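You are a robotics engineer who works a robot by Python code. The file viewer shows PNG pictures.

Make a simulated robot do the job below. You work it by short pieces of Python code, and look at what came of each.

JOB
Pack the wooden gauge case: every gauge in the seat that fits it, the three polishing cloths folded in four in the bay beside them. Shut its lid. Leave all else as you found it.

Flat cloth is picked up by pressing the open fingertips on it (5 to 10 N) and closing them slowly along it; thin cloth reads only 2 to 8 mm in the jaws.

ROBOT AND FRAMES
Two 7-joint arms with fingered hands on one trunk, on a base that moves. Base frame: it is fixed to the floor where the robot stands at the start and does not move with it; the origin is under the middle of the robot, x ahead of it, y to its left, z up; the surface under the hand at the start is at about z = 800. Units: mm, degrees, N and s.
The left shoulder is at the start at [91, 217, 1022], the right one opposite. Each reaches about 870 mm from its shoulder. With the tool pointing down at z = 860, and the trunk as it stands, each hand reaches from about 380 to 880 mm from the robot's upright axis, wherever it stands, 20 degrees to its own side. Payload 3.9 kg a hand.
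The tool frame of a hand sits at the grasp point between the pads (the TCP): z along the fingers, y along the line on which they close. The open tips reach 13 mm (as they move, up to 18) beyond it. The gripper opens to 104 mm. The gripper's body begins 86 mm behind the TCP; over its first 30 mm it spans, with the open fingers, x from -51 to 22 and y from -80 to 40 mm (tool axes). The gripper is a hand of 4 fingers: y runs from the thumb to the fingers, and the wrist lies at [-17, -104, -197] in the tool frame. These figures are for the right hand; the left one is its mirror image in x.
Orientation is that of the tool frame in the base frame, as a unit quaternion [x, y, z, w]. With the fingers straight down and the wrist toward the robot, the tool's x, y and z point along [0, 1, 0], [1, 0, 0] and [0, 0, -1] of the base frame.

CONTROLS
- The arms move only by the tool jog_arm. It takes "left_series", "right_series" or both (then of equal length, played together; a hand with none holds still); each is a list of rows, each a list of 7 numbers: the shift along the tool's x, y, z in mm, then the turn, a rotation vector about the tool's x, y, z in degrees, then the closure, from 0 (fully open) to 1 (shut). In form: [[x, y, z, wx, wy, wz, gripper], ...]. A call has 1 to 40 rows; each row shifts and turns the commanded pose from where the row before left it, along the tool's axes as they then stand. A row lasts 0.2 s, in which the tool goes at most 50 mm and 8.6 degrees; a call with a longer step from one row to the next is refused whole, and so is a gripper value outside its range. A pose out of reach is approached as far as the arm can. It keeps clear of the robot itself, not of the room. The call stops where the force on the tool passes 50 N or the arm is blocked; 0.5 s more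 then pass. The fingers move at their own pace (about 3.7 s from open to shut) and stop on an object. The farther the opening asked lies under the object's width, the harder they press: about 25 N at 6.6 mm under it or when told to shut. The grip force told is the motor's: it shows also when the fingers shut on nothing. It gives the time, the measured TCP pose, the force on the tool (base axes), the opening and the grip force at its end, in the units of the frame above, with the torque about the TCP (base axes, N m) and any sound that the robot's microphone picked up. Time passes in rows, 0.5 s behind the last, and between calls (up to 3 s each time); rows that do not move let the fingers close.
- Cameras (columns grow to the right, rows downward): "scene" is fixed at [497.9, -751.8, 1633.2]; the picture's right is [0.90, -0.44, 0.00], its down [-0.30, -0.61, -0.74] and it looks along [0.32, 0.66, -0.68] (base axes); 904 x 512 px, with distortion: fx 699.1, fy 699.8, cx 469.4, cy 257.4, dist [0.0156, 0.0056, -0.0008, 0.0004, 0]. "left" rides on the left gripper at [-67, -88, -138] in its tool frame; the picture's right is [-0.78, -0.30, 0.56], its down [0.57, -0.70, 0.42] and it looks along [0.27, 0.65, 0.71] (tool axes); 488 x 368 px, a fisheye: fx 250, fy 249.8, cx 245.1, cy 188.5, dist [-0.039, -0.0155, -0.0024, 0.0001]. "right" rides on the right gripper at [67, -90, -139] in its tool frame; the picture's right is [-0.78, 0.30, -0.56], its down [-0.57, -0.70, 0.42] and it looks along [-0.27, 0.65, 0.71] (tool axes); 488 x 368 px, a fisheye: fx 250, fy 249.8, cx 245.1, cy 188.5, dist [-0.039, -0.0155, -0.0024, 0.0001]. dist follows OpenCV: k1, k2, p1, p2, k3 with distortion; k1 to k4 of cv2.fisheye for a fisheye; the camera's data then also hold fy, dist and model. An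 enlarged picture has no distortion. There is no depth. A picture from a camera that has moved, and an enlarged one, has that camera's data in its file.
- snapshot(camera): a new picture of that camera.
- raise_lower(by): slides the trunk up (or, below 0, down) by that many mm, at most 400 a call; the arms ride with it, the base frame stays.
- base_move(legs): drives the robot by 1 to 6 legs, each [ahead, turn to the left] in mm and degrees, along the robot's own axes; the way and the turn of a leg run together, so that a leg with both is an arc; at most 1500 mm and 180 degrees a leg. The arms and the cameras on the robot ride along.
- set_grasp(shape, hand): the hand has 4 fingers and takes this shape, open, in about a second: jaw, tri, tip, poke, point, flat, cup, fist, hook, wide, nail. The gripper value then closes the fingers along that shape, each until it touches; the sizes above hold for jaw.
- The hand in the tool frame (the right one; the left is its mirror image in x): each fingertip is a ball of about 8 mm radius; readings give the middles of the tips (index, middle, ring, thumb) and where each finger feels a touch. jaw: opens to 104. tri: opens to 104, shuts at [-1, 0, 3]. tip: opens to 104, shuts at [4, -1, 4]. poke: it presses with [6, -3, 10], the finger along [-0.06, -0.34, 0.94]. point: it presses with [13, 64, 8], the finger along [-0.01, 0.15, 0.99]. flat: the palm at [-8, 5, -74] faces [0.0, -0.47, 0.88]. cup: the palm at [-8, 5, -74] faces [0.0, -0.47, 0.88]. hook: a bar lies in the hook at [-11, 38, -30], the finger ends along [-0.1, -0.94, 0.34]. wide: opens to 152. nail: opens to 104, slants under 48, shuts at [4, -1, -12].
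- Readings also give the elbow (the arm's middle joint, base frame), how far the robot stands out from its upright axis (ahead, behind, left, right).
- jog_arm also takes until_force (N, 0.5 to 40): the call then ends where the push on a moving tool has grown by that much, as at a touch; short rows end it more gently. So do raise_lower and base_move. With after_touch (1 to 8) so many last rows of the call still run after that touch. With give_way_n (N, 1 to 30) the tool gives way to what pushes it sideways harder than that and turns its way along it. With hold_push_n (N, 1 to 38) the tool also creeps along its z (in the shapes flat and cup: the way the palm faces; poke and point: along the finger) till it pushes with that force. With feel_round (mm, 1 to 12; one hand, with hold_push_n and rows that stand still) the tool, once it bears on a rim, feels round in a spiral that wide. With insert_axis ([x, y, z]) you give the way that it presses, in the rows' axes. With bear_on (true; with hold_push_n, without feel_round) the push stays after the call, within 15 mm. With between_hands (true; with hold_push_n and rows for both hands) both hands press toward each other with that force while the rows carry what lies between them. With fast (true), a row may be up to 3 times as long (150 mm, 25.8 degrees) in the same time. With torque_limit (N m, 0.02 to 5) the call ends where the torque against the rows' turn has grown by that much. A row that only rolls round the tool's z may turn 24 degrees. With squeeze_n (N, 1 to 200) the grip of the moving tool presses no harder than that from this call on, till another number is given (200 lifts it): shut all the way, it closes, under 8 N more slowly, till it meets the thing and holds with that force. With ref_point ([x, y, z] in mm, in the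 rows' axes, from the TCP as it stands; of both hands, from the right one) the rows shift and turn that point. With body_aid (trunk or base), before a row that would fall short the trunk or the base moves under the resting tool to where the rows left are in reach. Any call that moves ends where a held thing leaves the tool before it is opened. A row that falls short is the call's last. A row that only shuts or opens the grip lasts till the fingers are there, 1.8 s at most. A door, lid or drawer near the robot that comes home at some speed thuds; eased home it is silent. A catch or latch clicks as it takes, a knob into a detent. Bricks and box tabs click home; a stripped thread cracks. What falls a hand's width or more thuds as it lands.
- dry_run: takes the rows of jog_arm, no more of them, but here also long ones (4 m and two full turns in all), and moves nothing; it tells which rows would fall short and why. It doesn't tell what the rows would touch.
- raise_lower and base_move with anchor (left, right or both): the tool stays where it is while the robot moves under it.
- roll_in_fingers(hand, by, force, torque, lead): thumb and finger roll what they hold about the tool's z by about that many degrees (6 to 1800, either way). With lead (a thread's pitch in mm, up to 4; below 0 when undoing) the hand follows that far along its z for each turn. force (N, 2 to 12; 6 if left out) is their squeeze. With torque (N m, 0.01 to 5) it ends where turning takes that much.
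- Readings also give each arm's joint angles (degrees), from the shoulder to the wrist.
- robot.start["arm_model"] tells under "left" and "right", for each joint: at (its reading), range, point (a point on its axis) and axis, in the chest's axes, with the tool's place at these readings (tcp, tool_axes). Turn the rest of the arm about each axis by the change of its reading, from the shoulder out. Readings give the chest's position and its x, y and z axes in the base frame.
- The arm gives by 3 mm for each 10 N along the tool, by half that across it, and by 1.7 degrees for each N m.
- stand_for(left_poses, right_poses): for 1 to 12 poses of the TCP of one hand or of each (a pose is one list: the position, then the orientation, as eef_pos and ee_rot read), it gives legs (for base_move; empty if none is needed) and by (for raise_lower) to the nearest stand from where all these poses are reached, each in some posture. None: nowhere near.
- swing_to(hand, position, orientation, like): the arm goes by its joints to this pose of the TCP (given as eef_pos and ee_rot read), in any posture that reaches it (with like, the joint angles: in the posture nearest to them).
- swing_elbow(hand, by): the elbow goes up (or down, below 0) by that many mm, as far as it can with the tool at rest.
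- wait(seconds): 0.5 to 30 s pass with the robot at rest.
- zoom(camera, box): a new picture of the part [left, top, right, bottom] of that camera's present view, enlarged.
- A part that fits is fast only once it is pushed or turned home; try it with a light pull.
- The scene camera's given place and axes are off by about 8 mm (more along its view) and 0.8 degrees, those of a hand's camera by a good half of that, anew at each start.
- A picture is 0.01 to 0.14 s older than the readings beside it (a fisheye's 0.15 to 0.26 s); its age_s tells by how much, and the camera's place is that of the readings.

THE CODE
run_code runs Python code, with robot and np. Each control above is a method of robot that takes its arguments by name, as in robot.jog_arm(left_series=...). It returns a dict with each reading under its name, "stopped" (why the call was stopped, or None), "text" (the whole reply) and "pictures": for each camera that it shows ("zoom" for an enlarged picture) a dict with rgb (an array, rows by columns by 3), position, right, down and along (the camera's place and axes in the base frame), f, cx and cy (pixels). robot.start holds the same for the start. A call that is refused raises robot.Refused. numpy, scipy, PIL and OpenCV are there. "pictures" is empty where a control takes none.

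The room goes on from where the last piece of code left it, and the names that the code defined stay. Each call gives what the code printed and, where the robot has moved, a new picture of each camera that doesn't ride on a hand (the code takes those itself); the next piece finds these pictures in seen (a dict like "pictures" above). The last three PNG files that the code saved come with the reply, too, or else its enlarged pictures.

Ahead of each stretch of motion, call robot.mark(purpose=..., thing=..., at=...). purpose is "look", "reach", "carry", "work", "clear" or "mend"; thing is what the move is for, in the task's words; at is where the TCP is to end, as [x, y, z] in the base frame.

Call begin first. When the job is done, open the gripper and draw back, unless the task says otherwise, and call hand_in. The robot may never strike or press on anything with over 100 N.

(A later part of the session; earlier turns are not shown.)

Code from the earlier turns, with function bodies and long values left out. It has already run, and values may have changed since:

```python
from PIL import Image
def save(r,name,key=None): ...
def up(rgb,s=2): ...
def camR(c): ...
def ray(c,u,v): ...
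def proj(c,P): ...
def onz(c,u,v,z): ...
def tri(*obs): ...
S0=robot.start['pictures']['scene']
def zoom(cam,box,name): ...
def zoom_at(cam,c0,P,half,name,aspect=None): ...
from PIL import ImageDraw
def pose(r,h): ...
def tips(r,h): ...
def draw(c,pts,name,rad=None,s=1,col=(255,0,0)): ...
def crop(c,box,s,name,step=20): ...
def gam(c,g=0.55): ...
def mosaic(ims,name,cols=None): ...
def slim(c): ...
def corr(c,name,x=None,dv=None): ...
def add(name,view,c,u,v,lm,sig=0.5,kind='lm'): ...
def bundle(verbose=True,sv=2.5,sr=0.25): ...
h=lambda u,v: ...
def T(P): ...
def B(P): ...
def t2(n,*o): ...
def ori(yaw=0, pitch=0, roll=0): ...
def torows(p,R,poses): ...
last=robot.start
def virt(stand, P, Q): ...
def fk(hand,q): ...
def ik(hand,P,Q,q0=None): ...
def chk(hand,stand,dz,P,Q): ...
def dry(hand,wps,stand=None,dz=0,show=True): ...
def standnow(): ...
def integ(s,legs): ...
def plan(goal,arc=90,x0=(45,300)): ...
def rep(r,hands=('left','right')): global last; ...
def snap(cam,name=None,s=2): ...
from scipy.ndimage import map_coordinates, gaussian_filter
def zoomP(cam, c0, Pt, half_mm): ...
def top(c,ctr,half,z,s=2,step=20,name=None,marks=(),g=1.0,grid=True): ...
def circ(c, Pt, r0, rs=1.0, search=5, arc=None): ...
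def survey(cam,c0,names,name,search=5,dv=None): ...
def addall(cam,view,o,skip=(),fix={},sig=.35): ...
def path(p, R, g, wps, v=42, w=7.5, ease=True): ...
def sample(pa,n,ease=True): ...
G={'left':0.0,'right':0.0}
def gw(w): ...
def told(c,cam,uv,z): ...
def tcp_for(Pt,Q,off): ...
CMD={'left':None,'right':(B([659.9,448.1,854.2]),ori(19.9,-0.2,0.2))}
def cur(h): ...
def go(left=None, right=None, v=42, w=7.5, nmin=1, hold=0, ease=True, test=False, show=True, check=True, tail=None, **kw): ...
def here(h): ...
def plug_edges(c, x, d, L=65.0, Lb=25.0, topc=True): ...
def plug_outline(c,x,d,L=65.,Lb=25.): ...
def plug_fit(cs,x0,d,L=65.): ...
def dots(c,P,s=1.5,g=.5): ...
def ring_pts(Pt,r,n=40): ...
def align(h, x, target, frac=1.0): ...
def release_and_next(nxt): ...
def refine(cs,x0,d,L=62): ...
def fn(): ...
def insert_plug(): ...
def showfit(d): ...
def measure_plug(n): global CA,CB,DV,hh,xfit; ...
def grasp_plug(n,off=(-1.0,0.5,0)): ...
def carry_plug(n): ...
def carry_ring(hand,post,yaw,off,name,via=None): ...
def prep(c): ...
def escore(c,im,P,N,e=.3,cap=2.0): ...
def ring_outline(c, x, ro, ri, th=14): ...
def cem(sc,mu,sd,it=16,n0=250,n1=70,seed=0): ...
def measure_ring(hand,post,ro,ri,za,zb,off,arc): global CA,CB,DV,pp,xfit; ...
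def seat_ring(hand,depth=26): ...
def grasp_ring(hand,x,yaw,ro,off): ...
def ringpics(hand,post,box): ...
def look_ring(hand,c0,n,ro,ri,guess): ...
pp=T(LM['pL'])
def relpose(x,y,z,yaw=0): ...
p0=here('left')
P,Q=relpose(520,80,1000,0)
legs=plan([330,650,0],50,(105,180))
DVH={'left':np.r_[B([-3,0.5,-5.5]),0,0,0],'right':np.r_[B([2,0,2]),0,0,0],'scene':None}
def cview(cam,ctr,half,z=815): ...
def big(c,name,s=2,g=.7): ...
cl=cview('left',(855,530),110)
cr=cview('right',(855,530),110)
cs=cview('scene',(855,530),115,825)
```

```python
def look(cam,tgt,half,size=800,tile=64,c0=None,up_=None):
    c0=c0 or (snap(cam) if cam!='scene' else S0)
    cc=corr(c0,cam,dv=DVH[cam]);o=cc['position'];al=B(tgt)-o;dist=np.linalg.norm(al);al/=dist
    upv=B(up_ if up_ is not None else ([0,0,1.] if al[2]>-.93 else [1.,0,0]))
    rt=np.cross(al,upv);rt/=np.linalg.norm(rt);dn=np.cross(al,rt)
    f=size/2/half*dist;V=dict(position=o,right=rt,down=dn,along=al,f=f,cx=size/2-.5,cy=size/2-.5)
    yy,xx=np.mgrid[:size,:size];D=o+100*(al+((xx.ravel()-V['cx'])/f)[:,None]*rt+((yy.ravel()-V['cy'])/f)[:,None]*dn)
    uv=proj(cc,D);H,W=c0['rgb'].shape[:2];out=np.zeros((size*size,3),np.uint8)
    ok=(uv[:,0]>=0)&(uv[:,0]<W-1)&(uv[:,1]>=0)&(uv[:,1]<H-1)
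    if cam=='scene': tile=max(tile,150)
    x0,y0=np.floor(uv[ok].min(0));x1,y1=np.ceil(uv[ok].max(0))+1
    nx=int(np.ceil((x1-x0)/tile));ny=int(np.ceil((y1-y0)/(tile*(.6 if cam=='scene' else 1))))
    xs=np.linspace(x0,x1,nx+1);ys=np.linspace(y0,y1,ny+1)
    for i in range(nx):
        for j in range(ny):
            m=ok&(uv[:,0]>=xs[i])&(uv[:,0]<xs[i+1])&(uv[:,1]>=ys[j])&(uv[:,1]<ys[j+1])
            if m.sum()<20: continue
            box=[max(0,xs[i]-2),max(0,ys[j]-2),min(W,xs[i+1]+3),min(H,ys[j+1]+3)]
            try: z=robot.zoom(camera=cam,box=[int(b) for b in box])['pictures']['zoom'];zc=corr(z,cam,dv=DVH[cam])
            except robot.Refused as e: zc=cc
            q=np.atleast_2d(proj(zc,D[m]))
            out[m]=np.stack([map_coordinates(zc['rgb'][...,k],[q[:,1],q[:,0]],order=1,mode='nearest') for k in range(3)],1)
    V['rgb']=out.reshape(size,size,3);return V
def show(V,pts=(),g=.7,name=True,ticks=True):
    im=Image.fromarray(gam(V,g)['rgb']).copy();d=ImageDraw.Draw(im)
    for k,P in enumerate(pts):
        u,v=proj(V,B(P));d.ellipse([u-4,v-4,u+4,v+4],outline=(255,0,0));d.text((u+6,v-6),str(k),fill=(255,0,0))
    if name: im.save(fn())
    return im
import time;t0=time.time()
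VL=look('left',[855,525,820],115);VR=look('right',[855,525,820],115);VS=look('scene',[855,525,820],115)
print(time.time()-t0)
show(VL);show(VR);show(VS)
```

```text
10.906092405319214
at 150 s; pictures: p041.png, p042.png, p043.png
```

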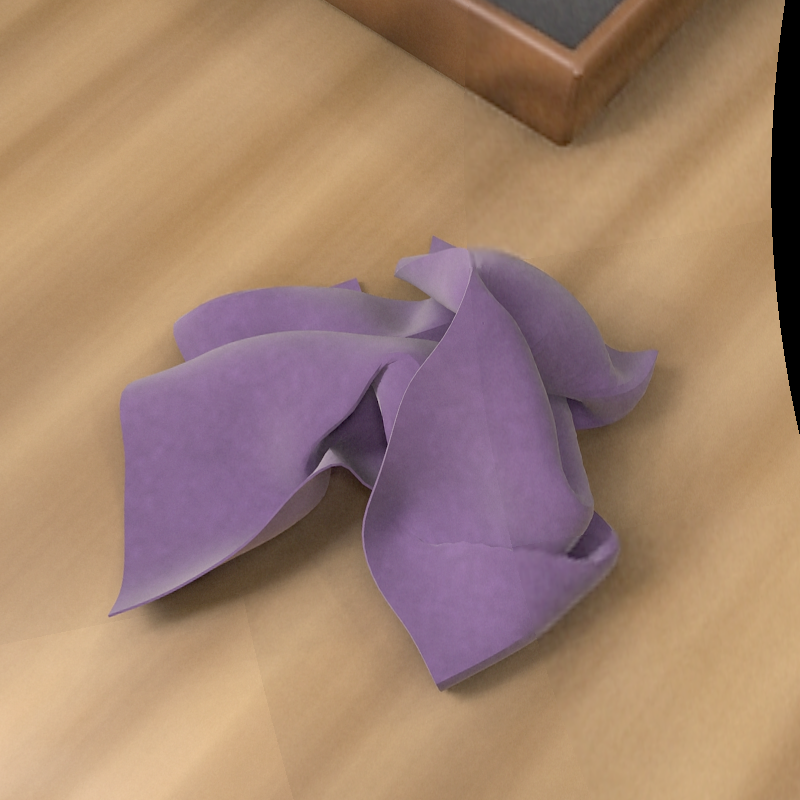

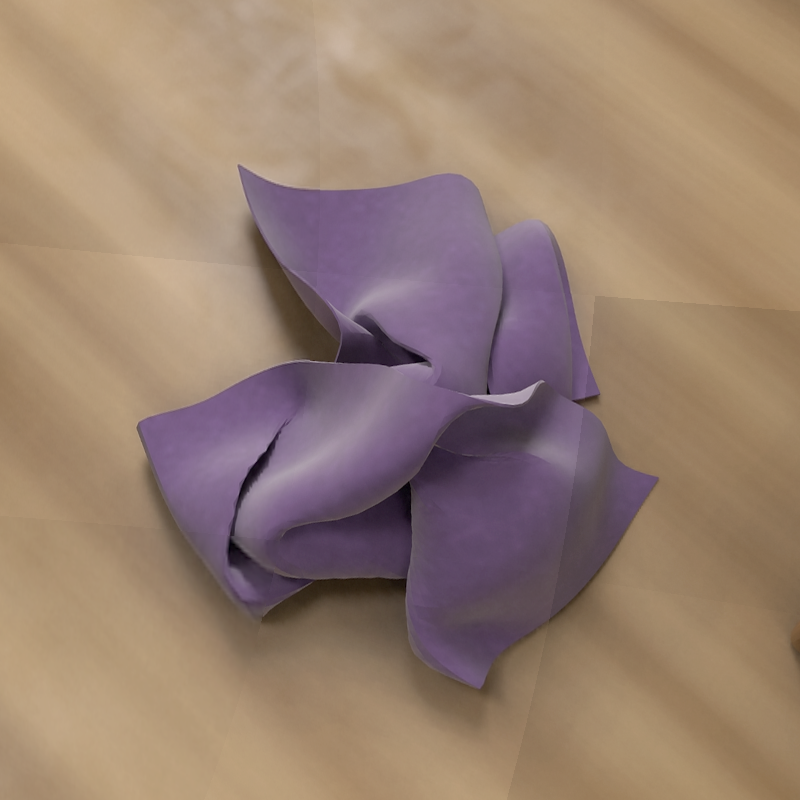

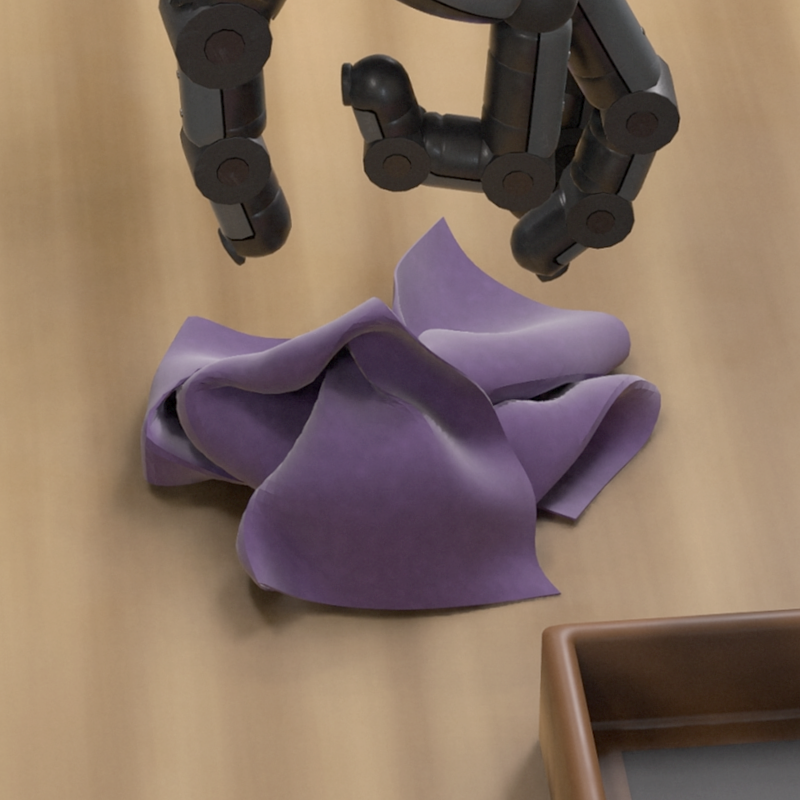

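```python
def t3(n,*o):
    P,e=tri(*o);print(n,T(P),e);return T(P)
A=t3('A',(VL,109,616),(VR,238,164),(VS,443,217))
Bc=t3('B',(VL,358,278),(VR,599,396),(VS,575,520))
C=t3('C',(VL,433,236),(VR,659,478),(VS,561,595))
D=t3('D',(VL,440,690),(VR,137,426),(VS,190,317))
l1=t3('loop1',(VL,124,392),(VR,462,175),(VS,612,315))
l2=t3('loop2',(VL,176,325),(VR,540,221),(VS,640,378))
pk=t3('peak',(VL,470,255),(VR,440,387),(VS,375,298))
E=t3('E',(VL,658,350),(VR,482,688),(VS,262,588))
mosaic([top(VL,(860,530),120,805,3,20,g=.7),top(VR,(860,530),120,805,3,20,g=.7)],fn(),2)
```

```text
A [879.3 621.7 812.7] [2.2 2.7 1. ]
B [901.8 489.1 798.9] [2.6 3.  1.2]
C [894.1 459.5 796.6] [2.8 3.4 1.3]
D [797.7 580.3 811.1] [2.6 2.6 1.7]
loop1 [925.  568.7 810.8] [2.8 4.3 2. ]
loop2 [930.  540.7 808.2] [3.2 5.  2.6]
peak [847.6 503.9 874.3] [2.1 1.  2.2]
E [809.8 456.4 809.4] [2.3 2.9 1.2]
at 150 s; pictures: p044.png
```

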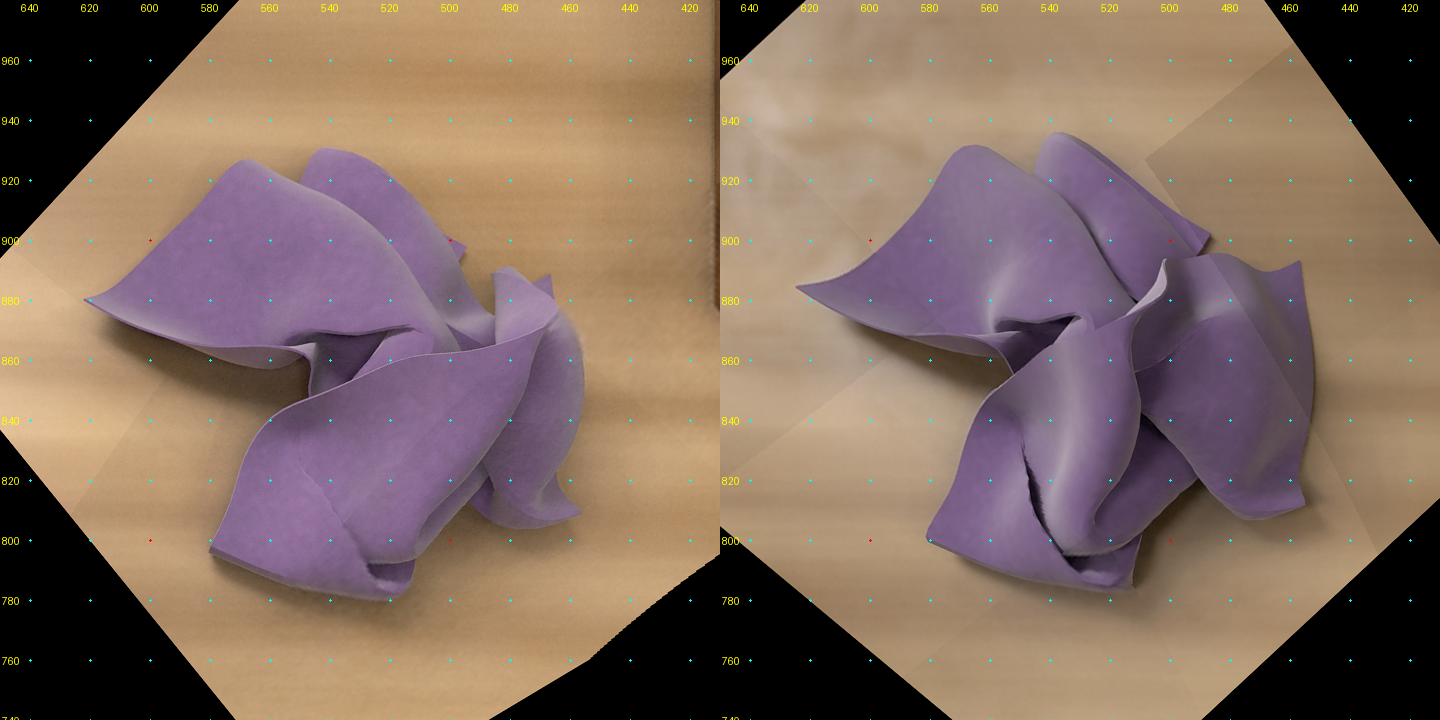

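```python
DT={'left':np.array([3,-0.5,5.5]),'right':np.array([-2,0,-2.])}   # told minus true
ZT=799.0
tgt=np.array([887.5,586,ZT+13.5])+DT['left'];Q=ori(-72)
robot.mark(purpose='reach',thing='corner of the purple cloth',at=B(tgt).tolist())
r=go(left=[([880,620,915],ori(-55),gw(42)),(tgt+[0,0,35],Q,gw(40))],v=30)
print(r['left_fingertips'],T(r['left_elbow']))
VR=look('right',[885,580,825],75,600);VS=look('scene',[885,580,825],75,600);VL=look('left',[885,590,810],60,600)
tp=T(tips(last,'left'))-DT['left']
mosaic([show(V,[tp[0],tp[1],tp[3]]+[np.r_[p[:2],802] for p in (tp[0],tp[1],tp[3])],name=False) for V in (VL,VR,VS)],fn(),3)
```

```text
t=152.5 stopped: None
  left T [890.8 585.7 852.8] ypr [-72.1   0.1   0.2] F [0.5 0.1 0.1] w 40.7 gf 0.0 {}
[[-9.1, 27.9, 4.8], [11.4, 28.4, 4.0], [29.9, -7.6, -53.9], [0.1, -29.6, 3.5]] [ 672.6  978.4 1082. ]
at 152 s; pictures: scene, p045.png
```

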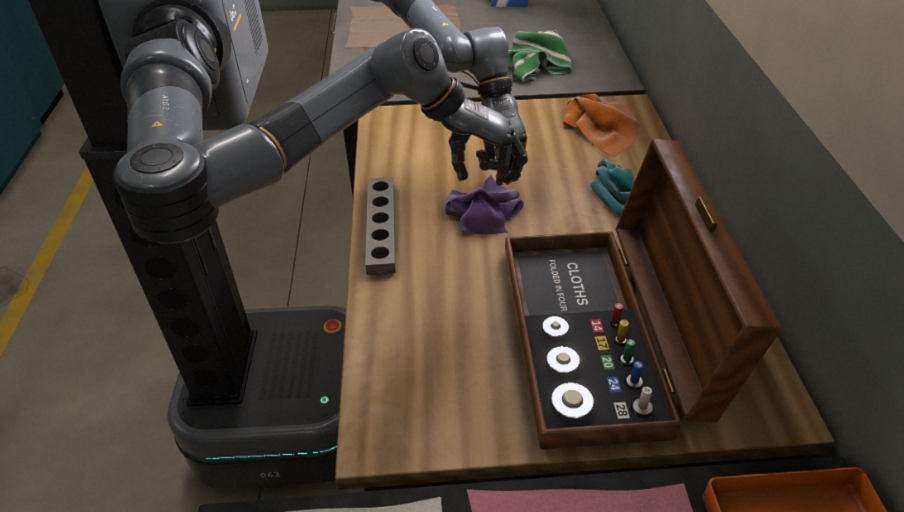

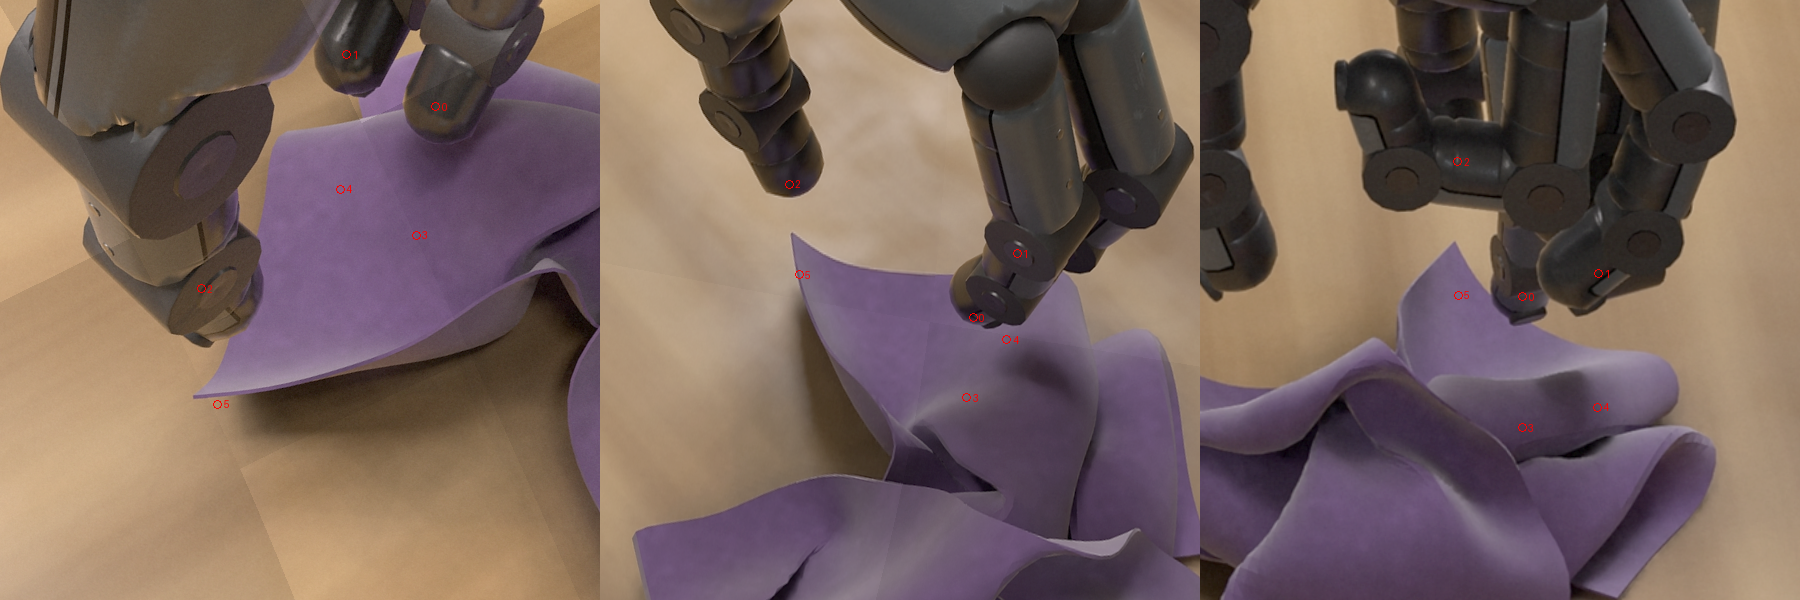

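```python
tgt=np.array([890.5,586,ZT+13.5])+DT['left']
go(left=[(tgt+[0,0,12],None,gw(36))],v=12)
r=go(left=[(tgt+[0,0,-4],None,None)],v=4,ease=False,until_force=3,check=False)
def pinch(hands,push=6,n=6,sq=20):
    a={h+'_series':[[0,0,0,0,0,0,float(G[h]+(1-G[h])*min(1,(k+1)/n))] for k in range(n+3)] for h in hands}
    for h in hands: a[h+'_series']=[[0,0,0,0,0,0,G[h]]]*1+a[h+'_series']
    r=robot.jog_arm(**a,hold_push_n=push,squeeze_n=sq)
    for h in hands: G[h]=1.0;CMD[h]=None
    rep(r,hands);return r
r=pinch(['left']);print(r['left_fingertips'])
VR=look('right',[885,580,815],75,600);VL=look('left',[885,590,810],60,600)
mosaic([show(V,name=False) for V in (VL,VR)],fn(),2)
```

```text
t=153.3 stopped: None
  left T [894.1 585.  830.3] ypr [-72.    0.1   0.2] F [0.5 0.3 0.2] w 34.0 gf 0.0 {}
t=155.0 stopped: stopped in row 4 (left hand): the force on the tool changed by as much as was asked; the commanded pose now lies on the row's line, as far along as the tool got
  left T [894.1 586.2 815.7] ypr [-72.    0.2   0.2] F [0.1 0.8 2. ] w 34.8 gf 0.1 {}
   stopped in row 4 (left hand) the force on the tool changed by as much as was asked; the commanded pose now lies on the row's line, as far along as the tool got
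  > ["stopped in row 4 (left hand): the force on the tool changed by as much as was asked; the commanded pose now lies on the row's line, as far along as the tool got"]
t=156.4 stopped: stopped in row 2 (left hand): the held thing left the tool; the commanded pose is now the measured one
  left T [894.  583.9 815.7] ypr [-72.    0.5   0.2] F [0.1 1.2 5.1] w 27.8 gf 0.0 {'left_mean force': [0.74, -0.22, 2.87]}
   stopped in row 2 (left hand) the held thing left the tool; the commanded pose is now the measured one
[[-9.1, 22.7, 4.6], [10.7, 23.5, 3.9], [29.9, -7.6, -53.9], [0.5, -24.1, 2.9]]
at 156 s; pictures: scene, p046.png
```

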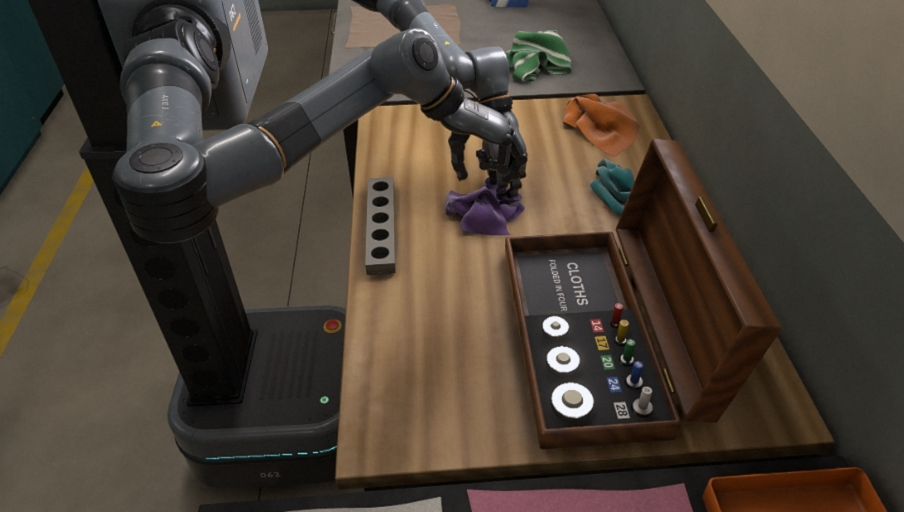

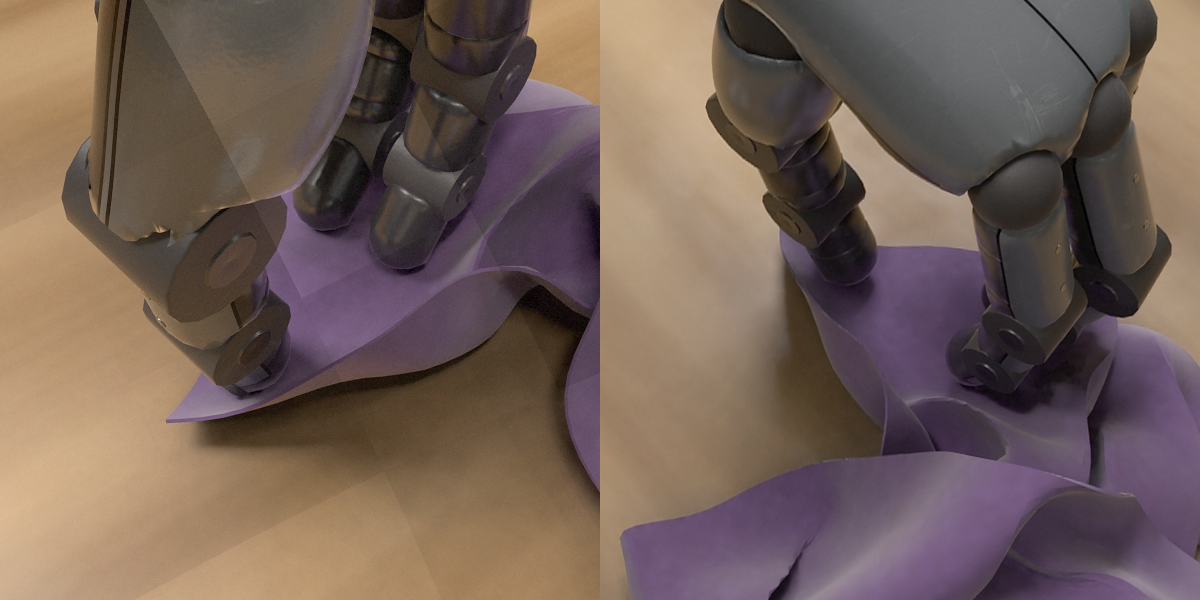

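```python
G['left']=gw(27.8)
def pinch(hands,push=6,n=5,sq=20):
    for attempt in range(3):
        a={h+'_series':[[0,0,0,0,0,0,float(G[h]+(1-G[h])*min(1,(k+1)/n))] for k in range(n+3)] for h in hands}
        r=robot.jog_arm(**a,hold_push_n=push,squeeze_n=sq)
        rep(r,hands)
        for h in hands: G[h]=gw(r[h+'_width']) if r['stopped'] else 1.0;CMD[h]=None
        if not (r['stopped'] and 'held thing' in r['stopped']): break
    return r
r=pinch(['left']);print(r['left_fingertips'])
VR=look('right',[885,580,815],75,600);VL=look('left',[885,590,810],60,600)
mosaic([show(V,name=False) for V in (VL,VR)],fn(),2)
```

```text
t=158.5 stopped: stopped in row 4 (left hand): the held thing left the tool; the commanded pose is now the measured one
  left T [894.  582.3 813.7] ypr [-72.    0.5   0.2] F [0.7 0.2 0.9] w 5.9 gf 19.5 {'left_mean force': [0.25, 0.36, 6.55]}
   stopped in row 4 (left hand) the held thing left the tool; the commanded pose is now the measured one
t=160.1 stopped: stopped in row 4 (left hand): the held thing left the tool; the commanded pose is now the measured one
  left T [894.1 581.2 815.2] ypr [-72.    0.5   0.2] F [0.8 1.  3.9] w 0.0 gf 0.1 {'left_mean force': [0.59, 0.13, 4.8]}
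   stopped in row 4 (left hand) the held thing left the tool; the commanded pose is now the measured one
t=162.2 stopped: None
  left T [894.1 581.1 815.1] ypr [-72.    0.5   0.2] F [0.  1.1 5.8] w 0.0 gf 19.7 {'left_mean force': [0.44, 1.03, 5.7]}
[[-6.7, 3.4, 4.0], [10.9, -0.8, 2.8], [29.5, -4.5, -64.1], [0.4, -2.4, 2.3]]
at 162 s; pictures: scene, p047.png
```

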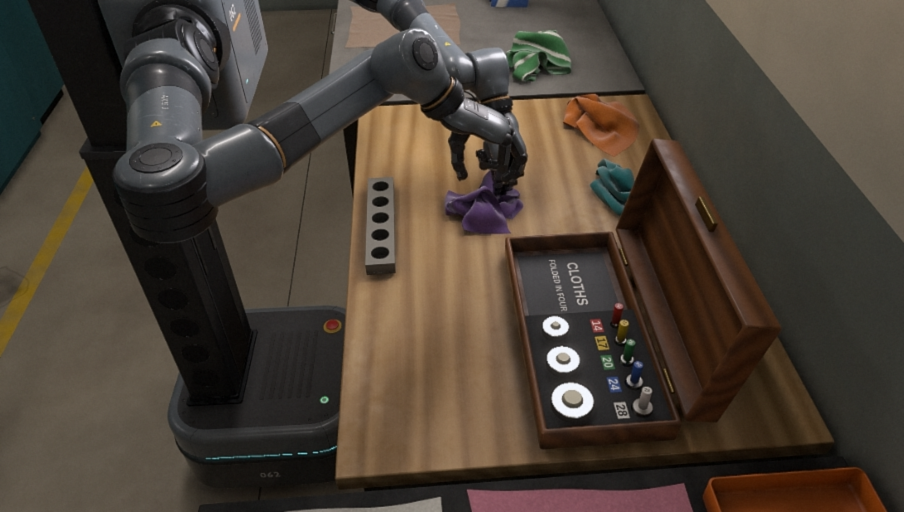

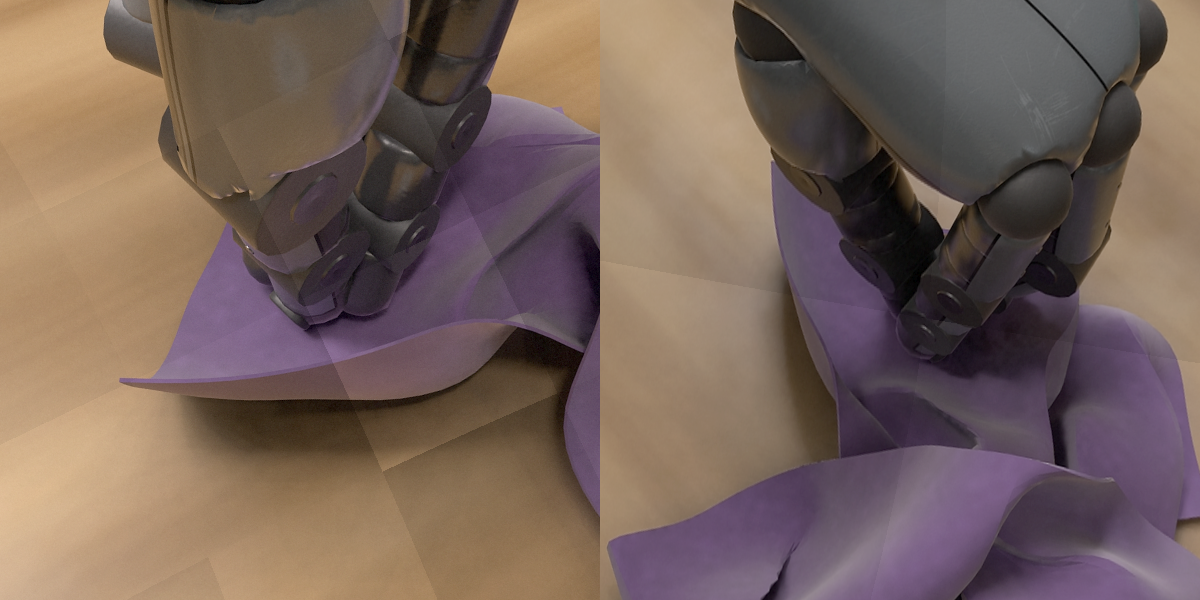

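```python
A2=t3('A',(VL,121,381),(VR,172,162))
VS=look('scene',[885,580,815],75,600)
VR2=look('right',[875,550,815],110,600)
tp=T(tips(last,'left'))-DT['left'];print(tp)
mosaic([show(V,[tp[0],tp[1],tp[3],A2],name=False) for V in (VR,VS,VR2)],fn(),3)
print(last['text'])
```

```text
A [884.1 630.4 819.3] [1.6 1.6]
[[885.8 576.3 805.6]
 [901.2 585.8 806.8]
 [917.3 595.4 873.8]
 [890.7 584.  807.3]]
clock: 162.2
left_eef_pos: [1043.7, 218.5, 815.1]
left_ee_rot: [1.0, -0.028, 0.002, 0.004]
left_ft_force: [0.4, 1.0, 5.8]
left_mean force: [0.44, 1.03, 5.7]
left_ft_torque: [-0.01, 0.08, -0.03]
left_width: 0.0
left_gripper_force: 19.7
left_shape: tri
left_fingertips: [[-6.7, 3.4, 4.0], [10.9, -0.8, 2.8], [29.5, -4.5, -64.1], [0.4, -2.4, 2.3]]
left_joint angles: [56.4, 37.1, -69.3, 95.0, 68.8, -46.2, -5.2]
left_elbow: [973.9, 659.9, 1064.0]
right_eef_pos: [913.1, 38.6, 999.4]
right_ee_rot: [0.836, 0.549, 0.001, 0.001]
right_ft_force: [-0.1, -0.1, 0.4]
right_mean force: [-0.06, -0.09, 0.45]
right_ft_torque: [0.03, 0.01, 0.01]
right_width: 50.0
right_gripper_force: 0.0
right_shape: tri
right_fingertips: [[10.2, 32.6, 4.1], [-11.4, 33.3, 4.7], [-30.1, -6.2, -53.4], [0.3, -33.9, 2.8]]
right_joint angles: [18.8, 87.1, -20.0, 137.7, 55.4, -69.6, 60.7]
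right_elbow: [477.2, -43.0, 1164.0]
left joints allow a turn about the tool's z of: [80.0, -140.0]
trunk travel left (down, up): [-626.0, 314.0]
robot x, y, heading: [547.9, 478.0, -22.5]
stands out: [610.0, 240.0, 400.0, 570.0]
chest position: [543.6, 478.5, 1173.7]
chest axes: [[0.9231, -0.3845, 0.0006], [0.3845, 0.9231, -0.0001], [-0.0005, 0.0003, 1.0]]
at 162 s; pictures: p048.png
```

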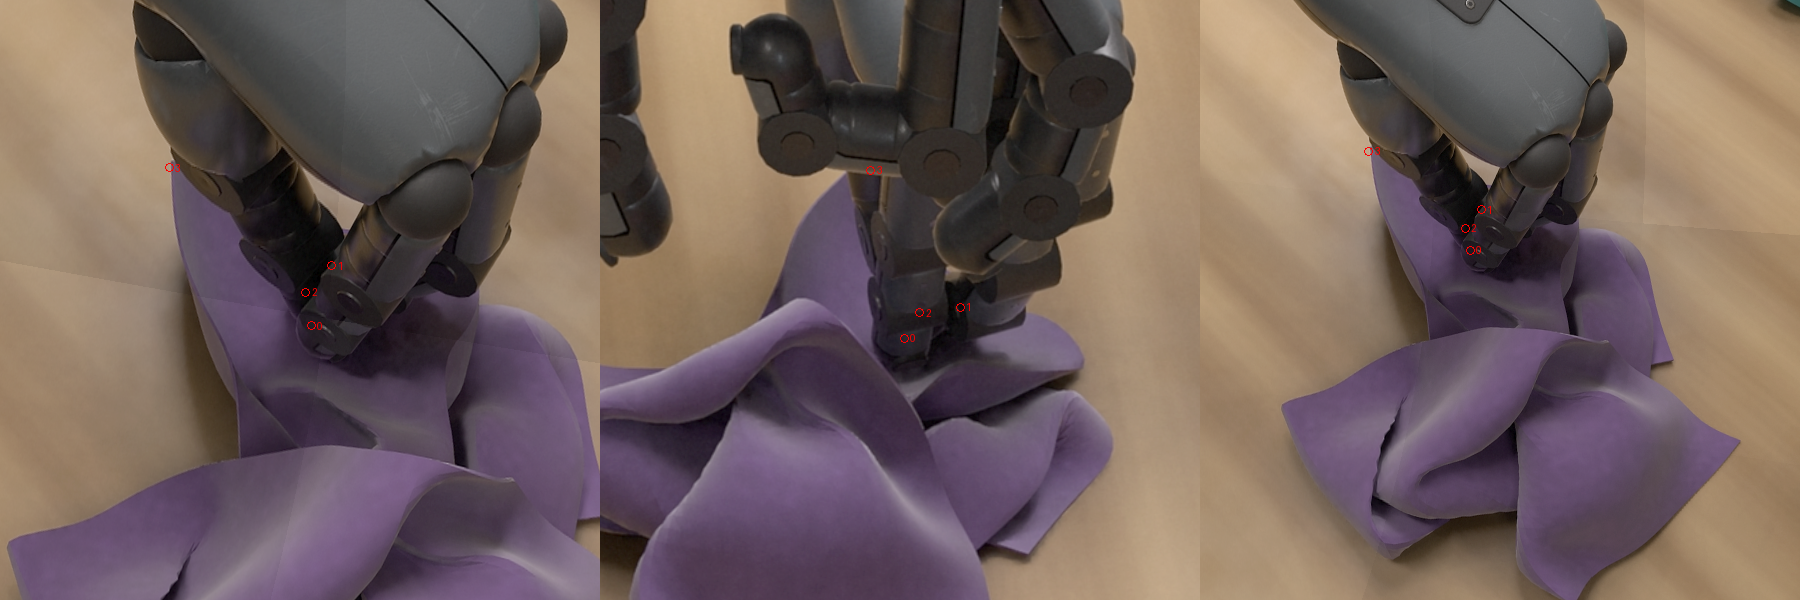

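```python
DT['left']=np.array([3,-0.5,3.0]);DVH['left']=np.r_[B(-DT['left']),0,0,0]
def at_fingers(hand,Pf,yaw,w,z):
    # TCP (told) such that the middle of the two fingertips stands over Pf at opening w
    d=np.array([np.cos(np.radians(yaw)),np.sin(np.radians(yaw)),0])
    return np.r_[Pf[:2],z]-d*(w/2+8)+DT[hand]
robot.mark(purpose='mend',thing='corner of the purple cloth',at=B(at_fingers('left',[892,596],-52,44,ZT+14)).tolist())
p0=here('left');P=at_fingers('left',[892,596],-52,44,ZT+14);Q=ori(-52)
go(left=[(p0+[0,0,14],None,None),(p0+[-4,10,32],None,gw(20)),(P+[0,0,30],Q,gw(44))],v=12,hold=3)
VR=look('right',[885,600,815],75,600);VL=look('left',[885,600,810],70,600)
tp=T(tips(last,'left'))-DT['left']
mosaic([show(V,[np.r_[p[:2],802] for p in (tp[0],tp[1],tp[3])],name=False) for V in (VL,VR)],fn(),2)
```

```text
t=164.2 stopped: None
  left T [877.1 620.5 842.4] ypr [-52.1   0.2  -0.1] F [0.2 0.2 0.1] w 41.4 gf 0.0 {'left_mean force': [0.51, 0.12, 0.13]}
at 164 s; pictures: scene, p049.png
```

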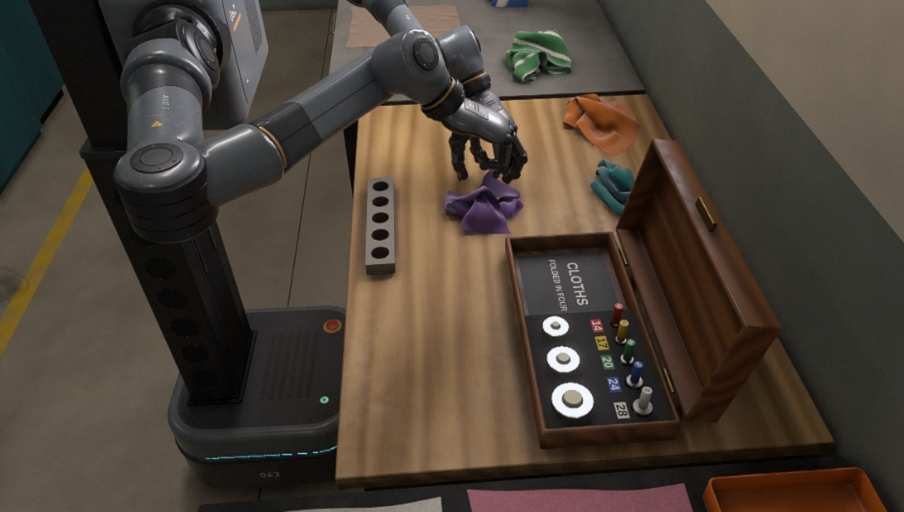

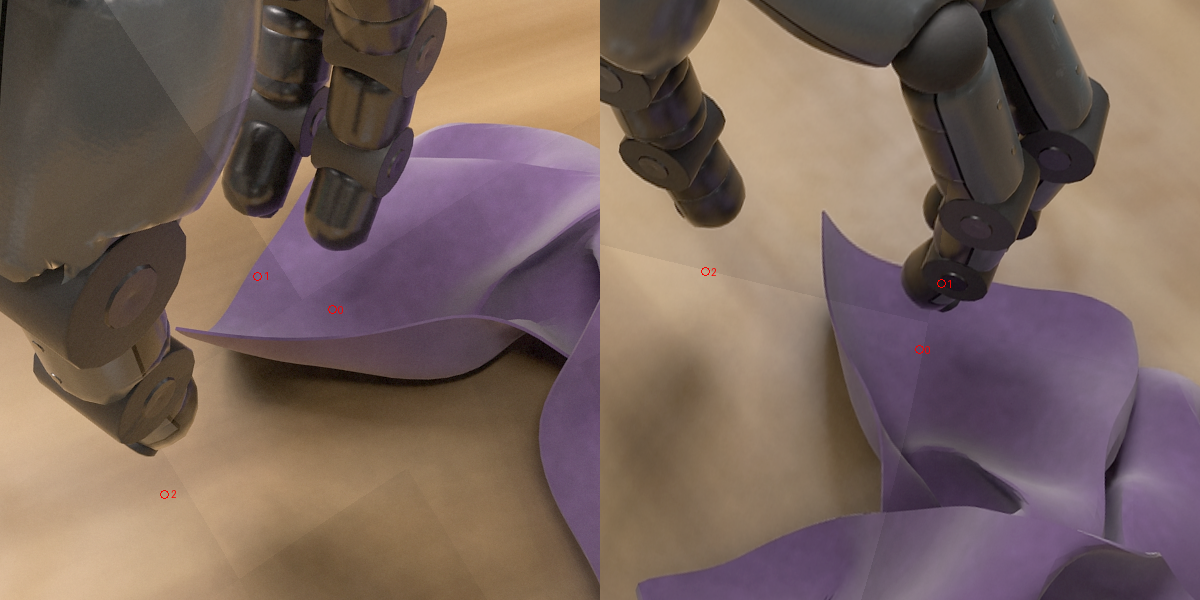

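```python
p0=here('left')
r=go(left=[(np.r_[p0[:2]+[0,-3],822],None,None)],v=10)
r=go(left=[(np.r_[p0[:2]+[0,-3],811],None,None)],v=3,ease=False,until_force=1.5,check=False)
def close_shift(hand,w0,shift,dz=0,sq=20,extra=4,**kw):
    n=int(np.ceil(w0/5.5))
    rows=[[0,shift/n,dz/n,0,0,0,gw(w0-(k+1)*w0/n)] for k in range(n)]+[[0,0,0,0,0,0,1.0]]*extra
    r=robot.jog_arm(**{hand+'_series':rows},squeeze_n=sq,**kw);G[hand]=1.0;CMD[hand]=None
    return rep(r,(hand,))
r=close_shift('left',44,12);print(r['left_fingertips'])
VR=look('right',[885,600,815],75,600);VL=look('left',[885,600,810],70,600)
mosaic([show(V,name=False) for V in (VL,VR)],fn(),2)
```

```text
t=165.1 stopped: None
  left T [877.  616.5 818.5] ypr [-52.2   0.1  -0.2] F [0.5 0.1 0.1] w 41.8 gf 0.1 {}
t=166.3 stopped: stopped in row 3 (left hand): the force on the tool changed by as much as was asked; the commanded pose now lies on the row's line, as far along as the tool got
  left T [876.4 616.  814.2] ypr [-52.2   0.2  -0.3] F [0.4 0.3 0.6] w 42.2 gf 0.1 {}
   stopped in row 3 (left hand) the force on the tool changed by as much as was asked; the commanded pose now lies on the row's line, as far along as the tool got
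  > ["stopped in row 3 (left hand): the force on the tool changed by as much as was asked; the commanded pose now lies on the row's line, as far along as the tool got"]
t=169.2 stopped: None
  left T [884.1 606.7 815.9] ypr [-52.2   0.2  -0.3] F [0.1 0.1 3.2] w 0.0 gf 20.1 {'left_mean force': [0.4, -0.03, 2.49]}
[[-6.9, 4.8, 4.9], [10.5, 2.5, 4.3], [30.7, -7.1, -58.5], [0.9, -6.4, 4.0]]
at 169 s; pictures: scene, p050.png
```

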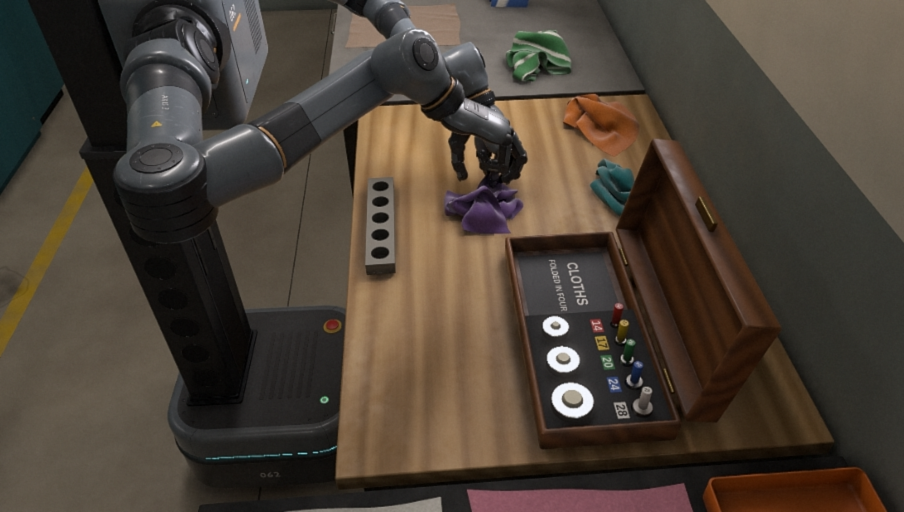

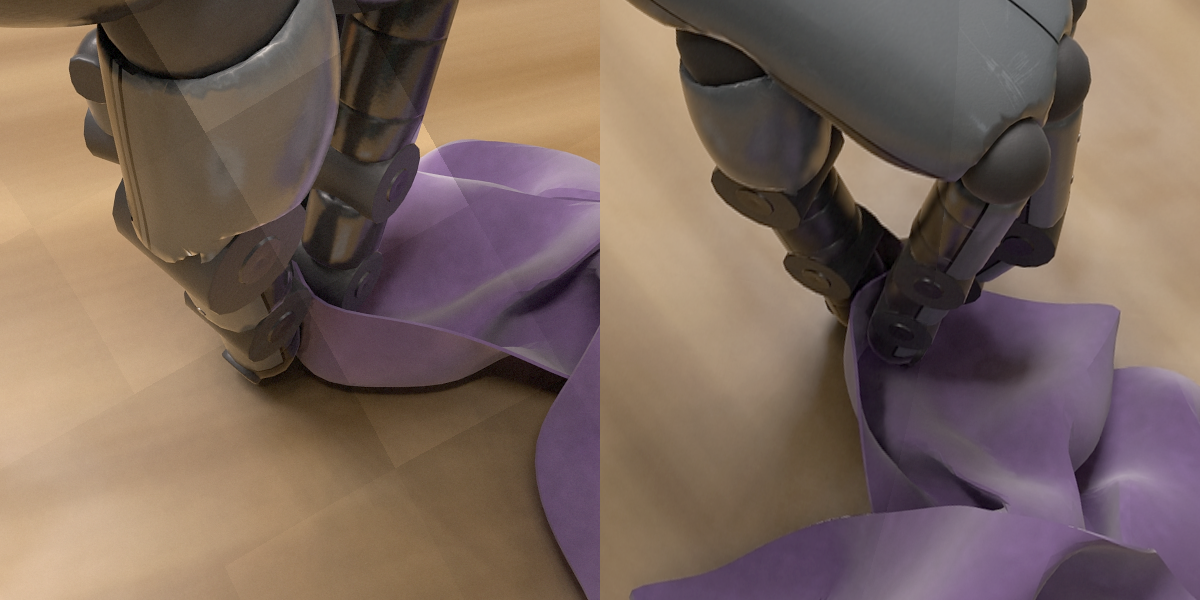

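```python
p0=here('left')
robot.mark(purpose='work',thing='purple cloth (spread it)',at=B(p0+[0,70,110]).tolist())
r=go(left=[(p0+[0,4,25],None,None),(p0+[0,70,110],ori(-55),None)],v=16,hold=2)
print(r['left_fingertips'])
VR=look('right',[875,570,850],150,700);VS=look('scene',[875,570,850],150,700)
mosaic([show(V,name=False) for V in (VR,VS)],fn(),2)
```

```text
t=171.7 stopped: None
  left T [883.6 676.6 924.1] ypr [-54.5  -0.1   0.2] F [0.2 0.1 0.1] w 0.0 gf 19.4 {'left_mean force': [0.43, 0.2, -0.16]}
[[-6.9, 4.8, 4.9], [10.9, 0.6, 3.4], [29.8, -4.8, -64.6], [1.6, -5.8, 3.7]]
at 172 s; pictures: scene, p051.png
```

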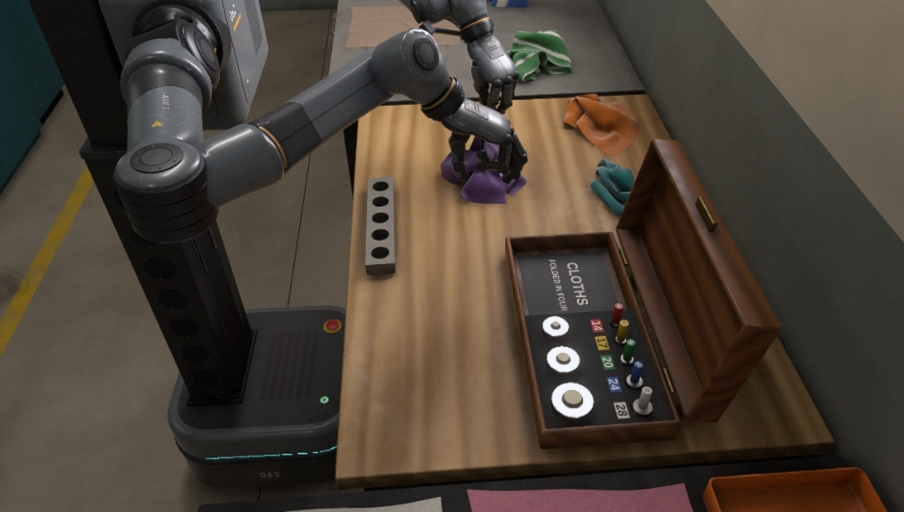

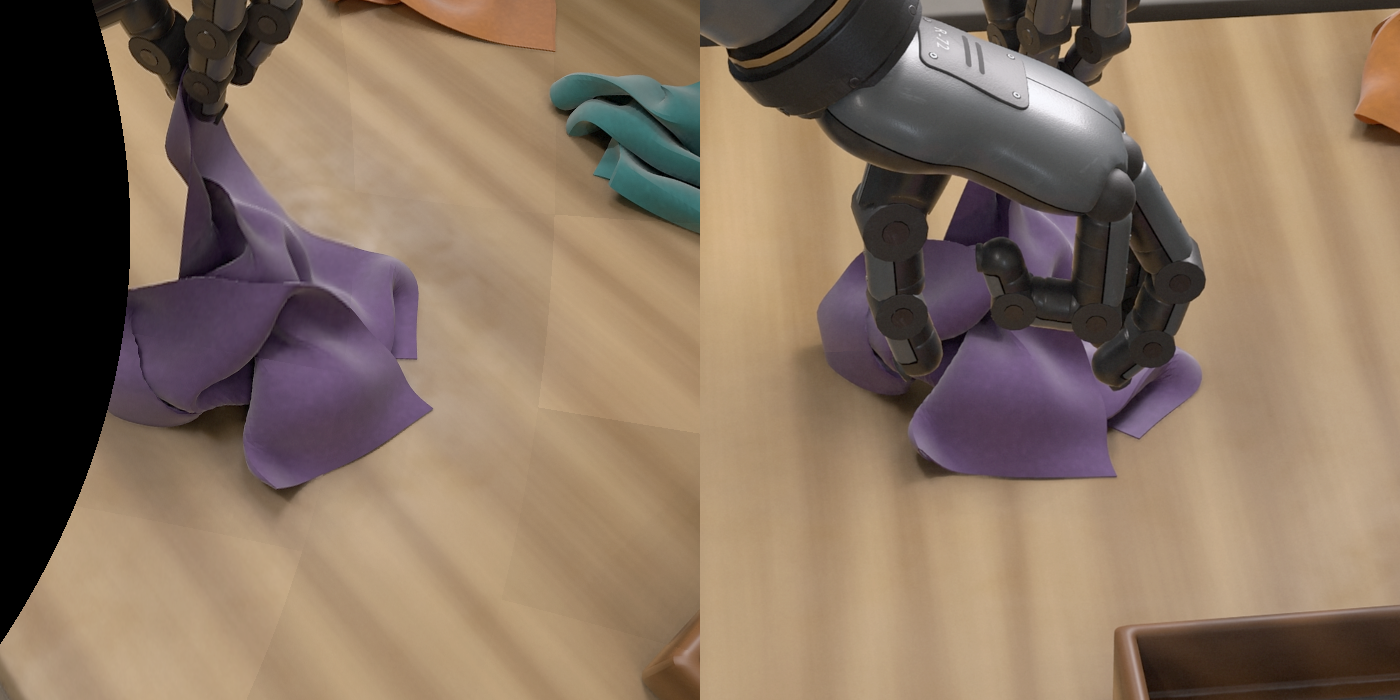

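```python
p0=here('left')
robot.mark(purpose='work',thing='purple cloth (spread it)',at=B([885,700,1150]).tolist())
r=go(left=[([885,690,1040],None,None),([885,700,1150],ori(-50),None)],right=[([830,400,960],ori(45),gw(60))],v=25,hold=3)
print(r['left_fingertips'])
VR=look('right',[885,680,960],220,700);VS=look('scene',[885,680,980],220,700)
mosaic([show(V,name=False) for V in (VR,VS)],fn(),2)
```

```text
t=174.6 stopped: None
  left T [ 884.7  699.  1148.6] ypr [-50.   -0.1   0.2] F [0.4 0.4 0.1] w 0.0 gf 20.2 {'left_mean force': [0.47, 0.07, 0.05]}
  right T [830.2 400.  959.4] ypr [45.2  0.1 -0.1] F [0.1 0.1 0.4] w 59.6 gf 0.1 {'right_mean force': [0.08, 0.12, 0.39]}
[[-6.9, 4.8, 4.9], [10.9, 0.6, 3.4], [29.8, -4.8, -64.6], [1.6, -5.8, 3.7]]
at 176 s; pictures: scene, p052.png
```

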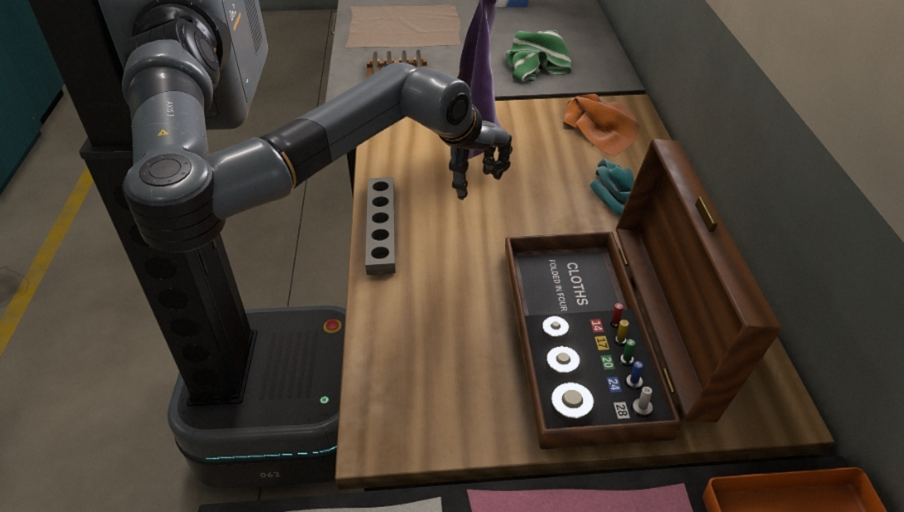

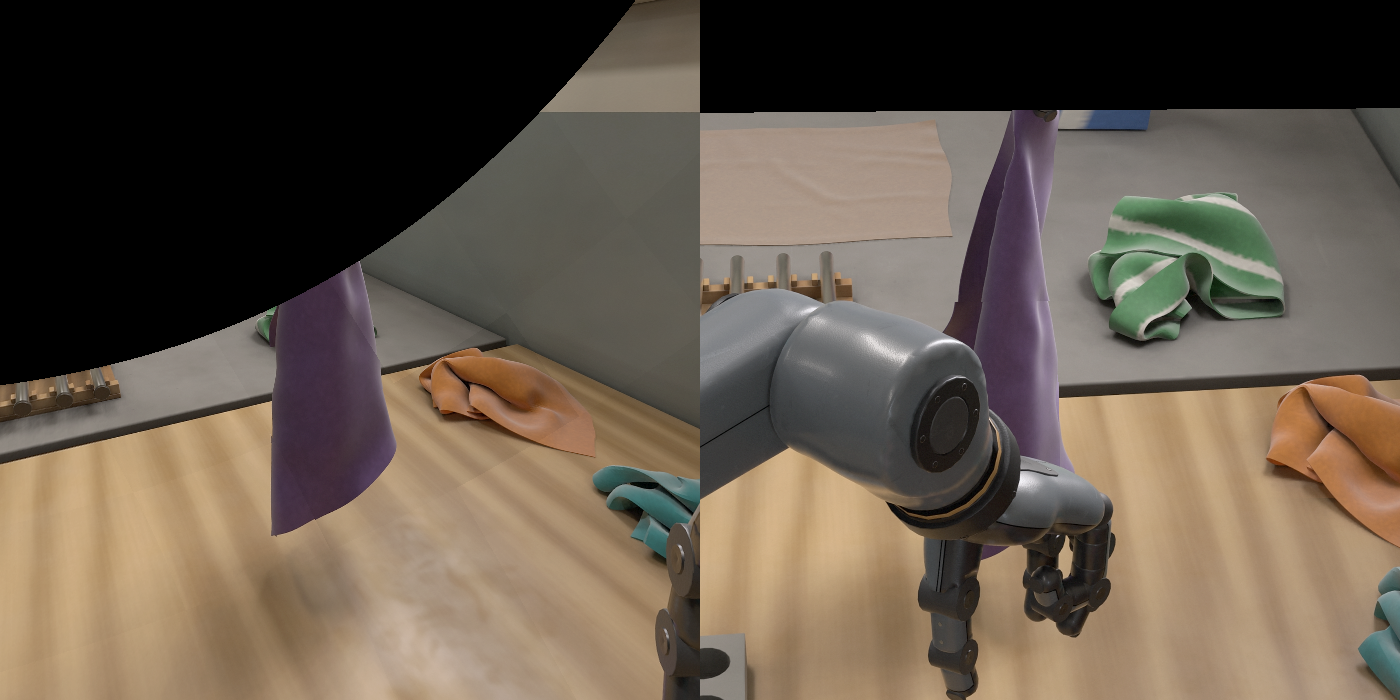

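```python
VL=look('left',[880,690,980],130,800);VR=look('right',[870,680,900],110,800)
show(VL);show(VR);VS=look('scene',[870,690,1010],130,800);show(VS)
```

```text
at 176 s; pictures: p053.png, p054.png, p055.png
```

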